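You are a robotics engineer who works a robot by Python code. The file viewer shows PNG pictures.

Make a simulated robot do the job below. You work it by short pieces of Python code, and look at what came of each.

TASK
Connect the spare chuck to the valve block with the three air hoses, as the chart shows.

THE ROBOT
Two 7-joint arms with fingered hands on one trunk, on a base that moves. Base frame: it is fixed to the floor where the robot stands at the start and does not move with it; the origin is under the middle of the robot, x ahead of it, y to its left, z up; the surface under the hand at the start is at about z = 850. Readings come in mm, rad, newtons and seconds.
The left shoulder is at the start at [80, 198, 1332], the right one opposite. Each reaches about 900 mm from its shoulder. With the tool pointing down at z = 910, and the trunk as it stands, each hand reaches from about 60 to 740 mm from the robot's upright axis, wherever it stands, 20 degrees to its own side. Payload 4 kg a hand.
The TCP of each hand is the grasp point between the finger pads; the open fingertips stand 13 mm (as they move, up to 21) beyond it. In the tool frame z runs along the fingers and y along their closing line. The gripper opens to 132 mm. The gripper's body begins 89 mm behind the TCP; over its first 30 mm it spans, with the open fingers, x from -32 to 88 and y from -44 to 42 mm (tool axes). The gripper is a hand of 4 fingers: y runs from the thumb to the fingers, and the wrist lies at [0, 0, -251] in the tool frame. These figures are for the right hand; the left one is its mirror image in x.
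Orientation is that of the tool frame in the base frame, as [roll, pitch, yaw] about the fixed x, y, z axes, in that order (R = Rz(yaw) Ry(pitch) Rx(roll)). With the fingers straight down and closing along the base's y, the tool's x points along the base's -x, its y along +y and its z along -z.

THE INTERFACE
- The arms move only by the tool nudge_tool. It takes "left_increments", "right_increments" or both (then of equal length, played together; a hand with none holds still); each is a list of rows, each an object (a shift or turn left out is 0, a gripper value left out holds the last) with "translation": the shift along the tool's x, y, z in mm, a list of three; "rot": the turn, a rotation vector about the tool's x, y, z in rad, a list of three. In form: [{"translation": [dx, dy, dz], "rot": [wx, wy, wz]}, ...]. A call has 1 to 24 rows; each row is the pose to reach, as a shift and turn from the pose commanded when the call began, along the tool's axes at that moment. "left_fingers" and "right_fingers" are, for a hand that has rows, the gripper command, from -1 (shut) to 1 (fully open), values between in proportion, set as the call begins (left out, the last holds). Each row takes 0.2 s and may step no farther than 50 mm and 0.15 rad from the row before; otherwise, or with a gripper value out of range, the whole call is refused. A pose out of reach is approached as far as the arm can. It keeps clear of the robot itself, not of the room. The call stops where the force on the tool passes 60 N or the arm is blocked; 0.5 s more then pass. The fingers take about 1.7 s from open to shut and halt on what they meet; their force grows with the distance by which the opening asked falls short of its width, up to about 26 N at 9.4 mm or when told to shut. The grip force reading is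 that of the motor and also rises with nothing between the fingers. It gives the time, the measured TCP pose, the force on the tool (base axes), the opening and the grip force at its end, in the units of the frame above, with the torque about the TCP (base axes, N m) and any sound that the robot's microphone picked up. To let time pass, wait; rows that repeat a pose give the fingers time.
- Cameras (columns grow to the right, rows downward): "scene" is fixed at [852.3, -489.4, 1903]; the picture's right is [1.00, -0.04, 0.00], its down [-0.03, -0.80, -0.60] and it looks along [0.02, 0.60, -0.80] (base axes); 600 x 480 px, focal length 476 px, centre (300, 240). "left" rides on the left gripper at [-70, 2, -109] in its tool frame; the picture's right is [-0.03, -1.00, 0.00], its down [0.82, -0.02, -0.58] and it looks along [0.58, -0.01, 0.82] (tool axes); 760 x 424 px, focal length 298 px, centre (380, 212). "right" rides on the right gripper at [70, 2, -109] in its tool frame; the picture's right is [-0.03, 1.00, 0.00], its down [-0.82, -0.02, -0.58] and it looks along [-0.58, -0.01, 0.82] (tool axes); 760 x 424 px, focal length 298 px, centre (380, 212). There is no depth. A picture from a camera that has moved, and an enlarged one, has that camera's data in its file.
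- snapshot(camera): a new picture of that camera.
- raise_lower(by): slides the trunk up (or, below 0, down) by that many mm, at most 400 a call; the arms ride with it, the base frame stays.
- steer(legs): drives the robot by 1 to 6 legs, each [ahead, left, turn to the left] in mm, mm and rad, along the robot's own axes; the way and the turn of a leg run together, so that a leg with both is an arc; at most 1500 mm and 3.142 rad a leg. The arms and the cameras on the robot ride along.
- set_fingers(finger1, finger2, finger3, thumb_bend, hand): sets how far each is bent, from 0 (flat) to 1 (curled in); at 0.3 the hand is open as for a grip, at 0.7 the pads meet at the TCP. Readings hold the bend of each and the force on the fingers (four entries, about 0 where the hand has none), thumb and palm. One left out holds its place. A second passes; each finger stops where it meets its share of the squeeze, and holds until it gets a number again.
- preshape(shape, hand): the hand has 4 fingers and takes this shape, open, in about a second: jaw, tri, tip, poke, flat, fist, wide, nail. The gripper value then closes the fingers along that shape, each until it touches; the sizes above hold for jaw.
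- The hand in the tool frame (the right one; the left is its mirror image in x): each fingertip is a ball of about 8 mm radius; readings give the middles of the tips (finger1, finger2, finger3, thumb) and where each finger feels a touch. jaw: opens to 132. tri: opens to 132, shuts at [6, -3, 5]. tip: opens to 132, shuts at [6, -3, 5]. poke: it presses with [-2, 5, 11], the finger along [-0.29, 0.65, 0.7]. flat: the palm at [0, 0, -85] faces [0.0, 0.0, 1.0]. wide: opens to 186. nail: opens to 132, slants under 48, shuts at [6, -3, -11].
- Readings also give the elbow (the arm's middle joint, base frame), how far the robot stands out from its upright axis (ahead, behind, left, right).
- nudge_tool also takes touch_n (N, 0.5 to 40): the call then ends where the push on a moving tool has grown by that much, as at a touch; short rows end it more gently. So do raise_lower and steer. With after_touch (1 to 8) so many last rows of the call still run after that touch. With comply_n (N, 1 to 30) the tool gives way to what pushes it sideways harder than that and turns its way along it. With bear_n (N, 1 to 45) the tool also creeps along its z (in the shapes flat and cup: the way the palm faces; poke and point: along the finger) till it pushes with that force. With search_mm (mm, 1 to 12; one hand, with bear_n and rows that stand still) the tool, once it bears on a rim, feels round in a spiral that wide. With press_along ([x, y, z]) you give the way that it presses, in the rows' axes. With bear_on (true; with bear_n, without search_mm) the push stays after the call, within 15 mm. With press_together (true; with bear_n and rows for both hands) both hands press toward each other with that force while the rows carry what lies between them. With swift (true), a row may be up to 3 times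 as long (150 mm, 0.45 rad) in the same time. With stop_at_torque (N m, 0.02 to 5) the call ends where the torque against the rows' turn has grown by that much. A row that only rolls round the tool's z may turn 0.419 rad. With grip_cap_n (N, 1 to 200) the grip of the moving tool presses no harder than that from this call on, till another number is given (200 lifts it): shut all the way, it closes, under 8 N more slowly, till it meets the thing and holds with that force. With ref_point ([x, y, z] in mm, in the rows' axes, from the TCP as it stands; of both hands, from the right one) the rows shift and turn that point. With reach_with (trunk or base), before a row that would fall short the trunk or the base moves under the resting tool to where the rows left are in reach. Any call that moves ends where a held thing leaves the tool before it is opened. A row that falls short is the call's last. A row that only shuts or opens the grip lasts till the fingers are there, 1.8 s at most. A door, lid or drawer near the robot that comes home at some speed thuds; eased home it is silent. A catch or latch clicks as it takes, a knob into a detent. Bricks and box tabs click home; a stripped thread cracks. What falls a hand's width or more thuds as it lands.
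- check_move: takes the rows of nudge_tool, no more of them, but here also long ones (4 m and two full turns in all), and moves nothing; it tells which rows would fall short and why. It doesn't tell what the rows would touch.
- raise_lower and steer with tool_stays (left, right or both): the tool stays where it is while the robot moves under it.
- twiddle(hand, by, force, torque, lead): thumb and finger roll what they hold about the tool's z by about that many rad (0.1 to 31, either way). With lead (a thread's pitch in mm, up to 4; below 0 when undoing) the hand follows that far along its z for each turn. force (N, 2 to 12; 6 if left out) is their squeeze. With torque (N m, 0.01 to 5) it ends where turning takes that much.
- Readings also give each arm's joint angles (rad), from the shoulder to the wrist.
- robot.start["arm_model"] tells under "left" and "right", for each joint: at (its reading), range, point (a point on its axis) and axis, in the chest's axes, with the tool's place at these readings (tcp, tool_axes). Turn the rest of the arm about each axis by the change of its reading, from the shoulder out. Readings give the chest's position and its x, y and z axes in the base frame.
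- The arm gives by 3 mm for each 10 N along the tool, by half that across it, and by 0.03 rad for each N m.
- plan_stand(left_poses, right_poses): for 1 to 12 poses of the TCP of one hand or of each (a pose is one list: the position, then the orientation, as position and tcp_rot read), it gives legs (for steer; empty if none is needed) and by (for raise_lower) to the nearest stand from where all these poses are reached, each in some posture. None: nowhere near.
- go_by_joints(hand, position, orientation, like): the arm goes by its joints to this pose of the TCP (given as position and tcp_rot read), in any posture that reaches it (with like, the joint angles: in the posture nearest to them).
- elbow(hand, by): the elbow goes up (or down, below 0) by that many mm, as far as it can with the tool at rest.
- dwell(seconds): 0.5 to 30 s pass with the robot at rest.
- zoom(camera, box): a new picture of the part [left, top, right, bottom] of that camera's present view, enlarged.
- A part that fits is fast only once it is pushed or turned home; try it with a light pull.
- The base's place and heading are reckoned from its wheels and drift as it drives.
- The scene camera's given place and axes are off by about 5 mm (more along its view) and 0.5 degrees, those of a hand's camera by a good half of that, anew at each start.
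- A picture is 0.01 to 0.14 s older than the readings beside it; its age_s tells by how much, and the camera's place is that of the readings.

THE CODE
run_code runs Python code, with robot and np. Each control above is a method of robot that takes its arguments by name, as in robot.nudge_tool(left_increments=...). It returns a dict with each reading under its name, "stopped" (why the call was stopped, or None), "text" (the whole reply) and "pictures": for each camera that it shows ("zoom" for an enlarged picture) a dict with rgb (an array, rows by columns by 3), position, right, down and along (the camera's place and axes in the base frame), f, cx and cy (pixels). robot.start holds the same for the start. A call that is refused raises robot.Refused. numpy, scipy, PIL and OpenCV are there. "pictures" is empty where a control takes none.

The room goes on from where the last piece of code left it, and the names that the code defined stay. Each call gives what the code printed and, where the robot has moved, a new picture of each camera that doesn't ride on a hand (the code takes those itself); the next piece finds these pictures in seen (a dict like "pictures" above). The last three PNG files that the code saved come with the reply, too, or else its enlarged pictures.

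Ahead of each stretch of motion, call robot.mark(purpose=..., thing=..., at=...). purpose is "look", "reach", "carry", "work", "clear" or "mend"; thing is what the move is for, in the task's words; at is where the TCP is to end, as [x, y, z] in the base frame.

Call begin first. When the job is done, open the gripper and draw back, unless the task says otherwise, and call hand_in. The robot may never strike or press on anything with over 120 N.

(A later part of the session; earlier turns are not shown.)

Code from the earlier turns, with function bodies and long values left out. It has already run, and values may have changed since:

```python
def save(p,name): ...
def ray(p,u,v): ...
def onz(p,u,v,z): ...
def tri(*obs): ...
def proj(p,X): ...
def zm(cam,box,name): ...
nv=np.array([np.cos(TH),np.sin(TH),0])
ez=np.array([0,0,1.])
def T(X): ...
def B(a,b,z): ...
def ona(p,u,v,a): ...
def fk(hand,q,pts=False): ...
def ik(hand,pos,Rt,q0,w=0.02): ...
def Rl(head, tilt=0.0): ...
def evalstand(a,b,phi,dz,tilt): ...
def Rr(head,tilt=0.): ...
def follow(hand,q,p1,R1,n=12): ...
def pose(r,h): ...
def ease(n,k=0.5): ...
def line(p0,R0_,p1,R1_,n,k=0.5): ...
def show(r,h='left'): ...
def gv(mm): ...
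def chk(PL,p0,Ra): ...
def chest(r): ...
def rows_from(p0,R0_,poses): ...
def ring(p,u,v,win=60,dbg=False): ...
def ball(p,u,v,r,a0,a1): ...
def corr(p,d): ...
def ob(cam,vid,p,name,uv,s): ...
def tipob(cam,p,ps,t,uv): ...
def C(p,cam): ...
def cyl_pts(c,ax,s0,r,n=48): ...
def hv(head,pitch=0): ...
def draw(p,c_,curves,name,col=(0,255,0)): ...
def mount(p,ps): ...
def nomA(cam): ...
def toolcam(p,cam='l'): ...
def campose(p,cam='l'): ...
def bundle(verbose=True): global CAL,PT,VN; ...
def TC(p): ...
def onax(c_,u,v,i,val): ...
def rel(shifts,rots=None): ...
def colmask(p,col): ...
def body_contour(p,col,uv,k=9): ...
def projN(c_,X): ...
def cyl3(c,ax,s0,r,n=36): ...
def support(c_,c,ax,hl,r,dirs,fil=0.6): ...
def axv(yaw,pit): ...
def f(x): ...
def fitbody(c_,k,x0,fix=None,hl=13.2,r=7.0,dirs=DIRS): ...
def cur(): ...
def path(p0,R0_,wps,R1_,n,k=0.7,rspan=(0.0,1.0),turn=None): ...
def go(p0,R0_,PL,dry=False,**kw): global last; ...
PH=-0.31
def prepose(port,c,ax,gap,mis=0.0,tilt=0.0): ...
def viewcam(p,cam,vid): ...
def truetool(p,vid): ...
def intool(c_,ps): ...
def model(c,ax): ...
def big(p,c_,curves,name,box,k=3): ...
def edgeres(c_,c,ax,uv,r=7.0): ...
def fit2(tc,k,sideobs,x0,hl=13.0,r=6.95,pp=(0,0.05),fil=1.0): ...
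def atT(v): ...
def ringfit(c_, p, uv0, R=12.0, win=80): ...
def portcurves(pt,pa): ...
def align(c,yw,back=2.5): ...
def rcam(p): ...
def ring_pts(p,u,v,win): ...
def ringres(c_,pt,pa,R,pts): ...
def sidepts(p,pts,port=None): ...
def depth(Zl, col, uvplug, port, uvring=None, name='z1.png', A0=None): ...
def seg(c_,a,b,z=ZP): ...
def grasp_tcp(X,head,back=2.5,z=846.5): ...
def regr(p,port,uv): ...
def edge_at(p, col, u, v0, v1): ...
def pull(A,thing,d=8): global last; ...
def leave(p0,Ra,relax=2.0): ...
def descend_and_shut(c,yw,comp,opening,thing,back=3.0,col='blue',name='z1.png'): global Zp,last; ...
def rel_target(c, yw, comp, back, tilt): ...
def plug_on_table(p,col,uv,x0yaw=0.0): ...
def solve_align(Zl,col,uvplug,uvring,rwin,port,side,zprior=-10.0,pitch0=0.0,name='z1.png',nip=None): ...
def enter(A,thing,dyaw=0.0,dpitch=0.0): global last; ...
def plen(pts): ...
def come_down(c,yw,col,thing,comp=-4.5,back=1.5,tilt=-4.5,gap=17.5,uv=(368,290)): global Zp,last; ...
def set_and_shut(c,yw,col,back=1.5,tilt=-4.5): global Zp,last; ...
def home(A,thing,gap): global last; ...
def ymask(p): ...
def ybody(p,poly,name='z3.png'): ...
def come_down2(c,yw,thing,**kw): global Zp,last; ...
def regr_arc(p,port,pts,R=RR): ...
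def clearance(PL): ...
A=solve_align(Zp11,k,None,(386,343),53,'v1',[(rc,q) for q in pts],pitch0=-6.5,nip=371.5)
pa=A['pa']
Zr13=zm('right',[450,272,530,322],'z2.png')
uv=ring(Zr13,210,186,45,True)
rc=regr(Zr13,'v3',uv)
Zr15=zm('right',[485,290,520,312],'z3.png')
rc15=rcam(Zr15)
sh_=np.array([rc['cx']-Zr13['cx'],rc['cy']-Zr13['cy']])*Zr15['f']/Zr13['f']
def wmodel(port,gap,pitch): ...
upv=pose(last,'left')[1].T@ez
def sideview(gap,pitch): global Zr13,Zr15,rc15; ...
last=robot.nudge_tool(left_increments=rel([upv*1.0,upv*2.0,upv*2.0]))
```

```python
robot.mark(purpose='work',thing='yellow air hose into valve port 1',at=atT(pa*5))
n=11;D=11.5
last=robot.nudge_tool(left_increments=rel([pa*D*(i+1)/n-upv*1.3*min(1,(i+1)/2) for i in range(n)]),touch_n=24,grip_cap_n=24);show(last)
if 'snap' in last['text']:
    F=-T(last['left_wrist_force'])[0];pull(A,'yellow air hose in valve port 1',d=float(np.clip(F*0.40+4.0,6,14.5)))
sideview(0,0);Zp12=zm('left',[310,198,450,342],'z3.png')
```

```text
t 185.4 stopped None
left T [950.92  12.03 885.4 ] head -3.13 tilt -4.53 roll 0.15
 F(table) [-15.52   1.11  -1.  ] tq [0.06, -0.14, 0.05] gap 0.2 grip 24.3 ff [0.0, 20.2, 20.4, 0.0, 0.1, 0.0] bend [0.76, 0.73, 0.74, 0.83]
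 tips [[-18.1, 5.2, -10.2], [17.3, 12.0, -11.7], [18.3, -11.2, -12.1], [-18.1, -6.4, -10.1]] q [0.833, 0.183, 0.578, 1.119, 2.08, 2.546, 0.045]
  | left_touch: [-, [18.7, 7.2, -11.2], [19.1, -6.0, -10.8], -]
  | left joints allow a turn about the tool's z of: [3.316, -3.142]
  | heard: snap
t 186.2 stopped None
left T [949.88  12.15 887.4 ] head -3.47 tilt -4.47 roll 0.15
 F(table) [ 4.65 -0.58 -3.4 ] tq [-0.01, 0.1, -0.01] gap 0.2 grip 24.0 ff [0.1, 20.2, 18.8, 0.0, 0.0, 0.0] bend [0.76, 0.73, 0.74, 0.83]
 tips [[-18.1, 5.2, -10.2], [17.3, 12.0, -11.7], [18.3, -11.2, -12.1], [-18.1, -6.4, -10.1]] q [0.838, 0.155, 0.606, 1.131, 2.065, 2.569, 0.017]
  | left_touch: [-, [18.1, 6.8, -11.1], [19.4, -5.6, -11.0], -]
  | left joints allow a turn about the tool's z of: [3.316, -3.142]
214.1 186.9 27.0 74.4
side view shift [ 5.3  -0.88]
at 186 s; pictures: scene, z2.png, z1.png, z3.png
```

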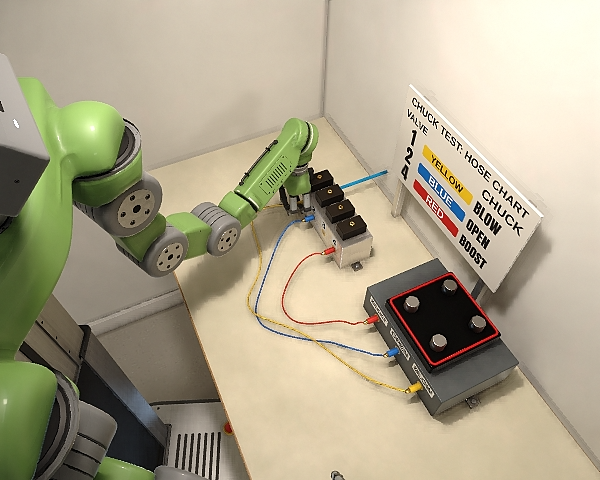

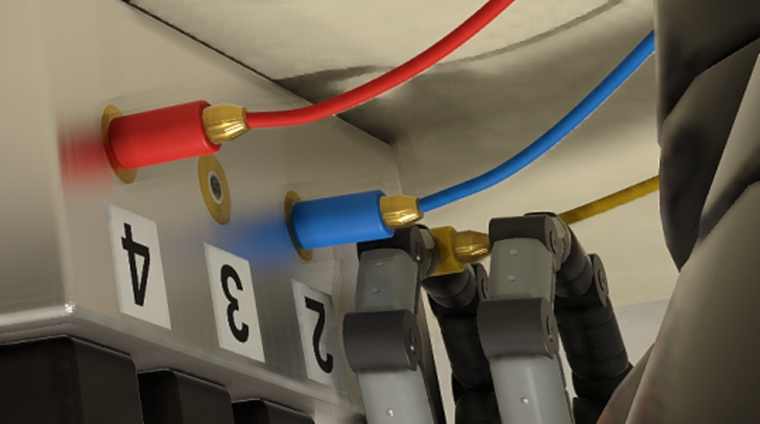

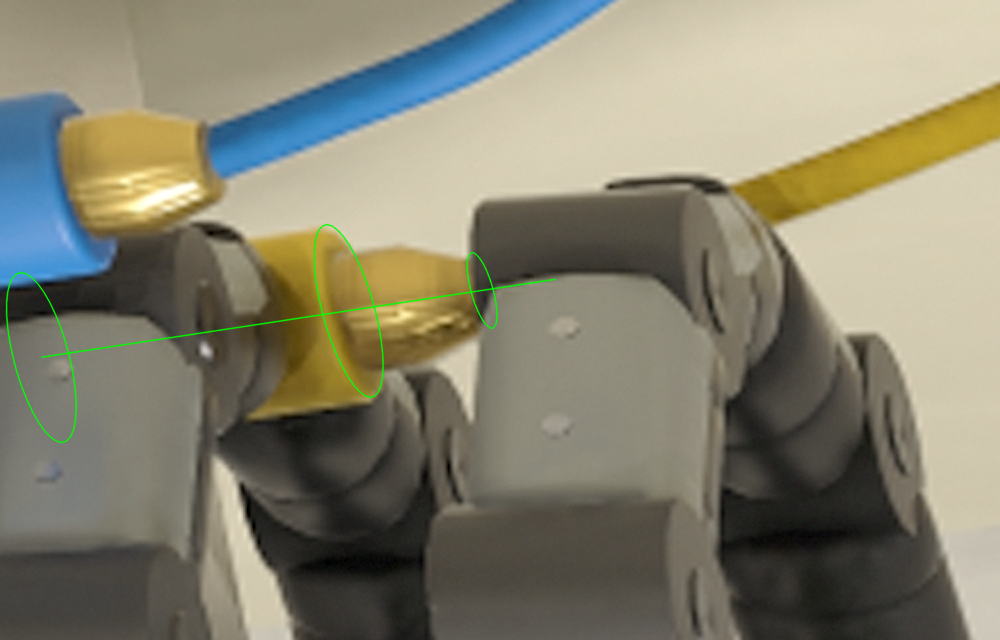

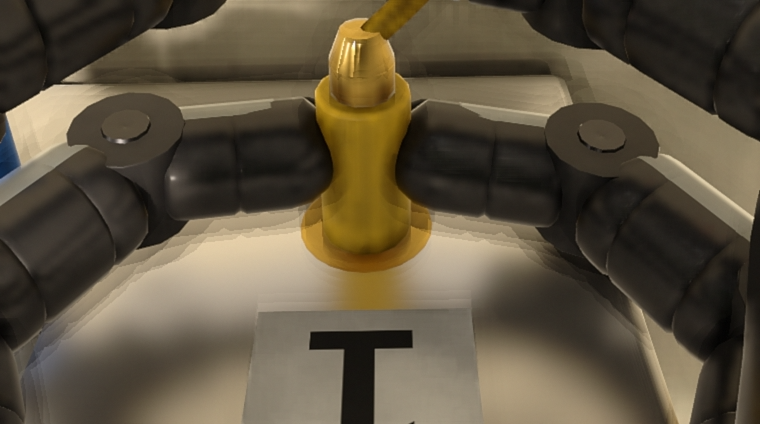

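```python
p0,Ra=cur();q=p0+nv*1.2
PL=[(q,Ra),(q+ez*8-nv*1.5,Ra),(q+ez*22-nv*6,Ra),(q+ez*42-nv*18,Ra)]
robot.mark(purpose='clear',thing='yellow air hose',at=[float(x) for x in B(860,50,990)])
go(p0,Ra,PL,left_fingers=gv(21))
p0,Ra=cur()
PL=path(p0,Ra,[B(905,22,962),B(860,50,990)],Rl(0,8),6,k=0.7)
go(p0,Ra,PL,left_fingers=1,grip_cap_n=200)
a=zm('right',[450,272,530,322],'z1.png');a=zm('right',[305,190,425,270],'z2.png');a=zm('scene',[220,160,500,420],'z3.png')
```

```text
max step 23.3 0.0 every row is in reach
t 187.6 stopped None
left T [930.67   9.73 930.8 ] head -3.3 tilt -4.35 roll -0.15
 F(table) [ 0.26 -0.66  0.1 ] tq [-0.01, 0.0, 0.0] gap 19.8 grip 0.1 ff [0.0, 0.1, 0.1, 0.0, 0.1, 0.0] bend [0.7, 0.69, 0.69, 0.54]
 tips [[-18.3, 17.9, -10.3], [17.5, 19.9, -11.2], [18.0, -18.8, -11.0], [-18.2, -17.9, -10.2]] q [0.848, 0.012, 0.887, 1.061, 1.915, 2.74, -0.141]
  | left joints allow a turn about the tool's z of: [3.316, -3.142]
max step 22.5 0.042 every row is in reach
t 190.1 stopped None
left T [859.51  51.83 988.4 ] head -0.27 tilt 8.08 roll 0.03
 F(table) [ 0.66 -0.5  -0.6 ] tq [0.01, 0.0, 0.01] gap 132.0 grip 0.0 ff [0.0, 0.0, 0.0, 0.0, 0.1, 0.0] bend [0.3, 0.3, 0.3, 0.3]
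 tips [[-18.1, 74.6, 4.1], [18.2, 73.8, 4.8], [18.2, -74.1, 5.4], [-17.5, -74.4, 5.5]] q [1.107, -0.321, 1.162, 1.316, 1.986, 2.822, -0.351]
  | left joints allow a turn about the tool's z of: [2.967, -3.316]
at 190 s; pictures: scene, z1.png, z2.png, z3.png
```

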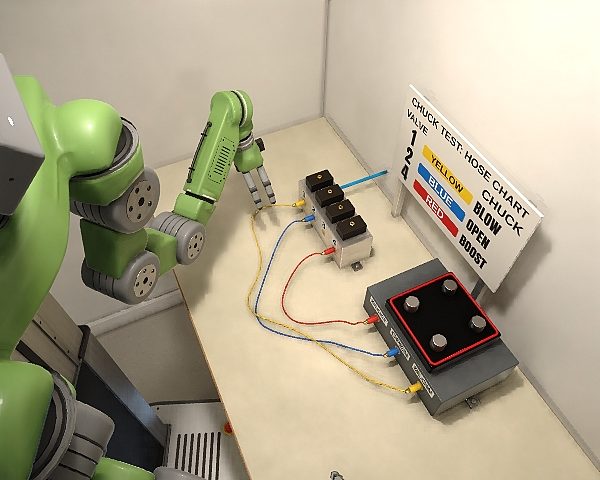

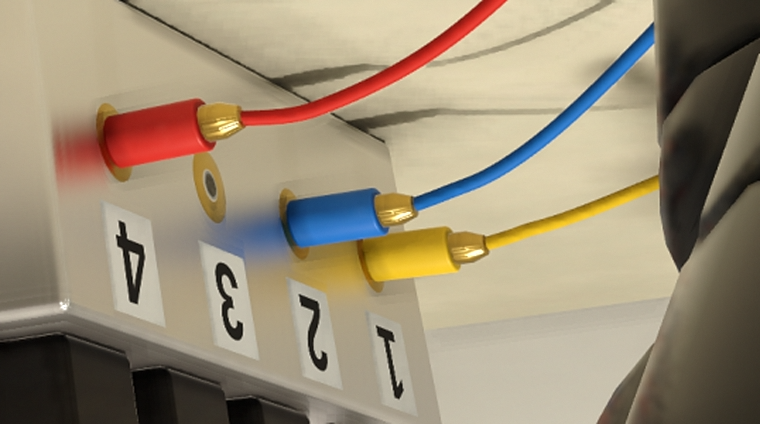

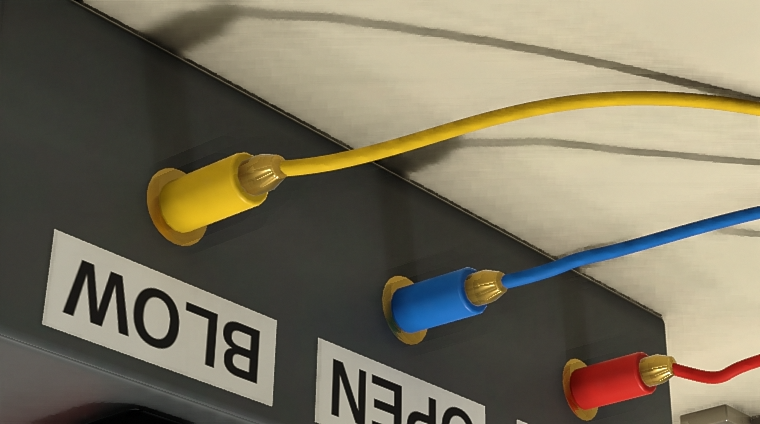

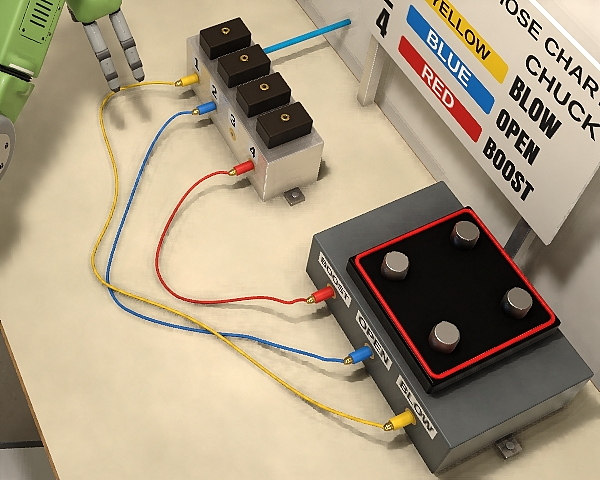

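Request:
hand_in()

```text
Handed in.
```

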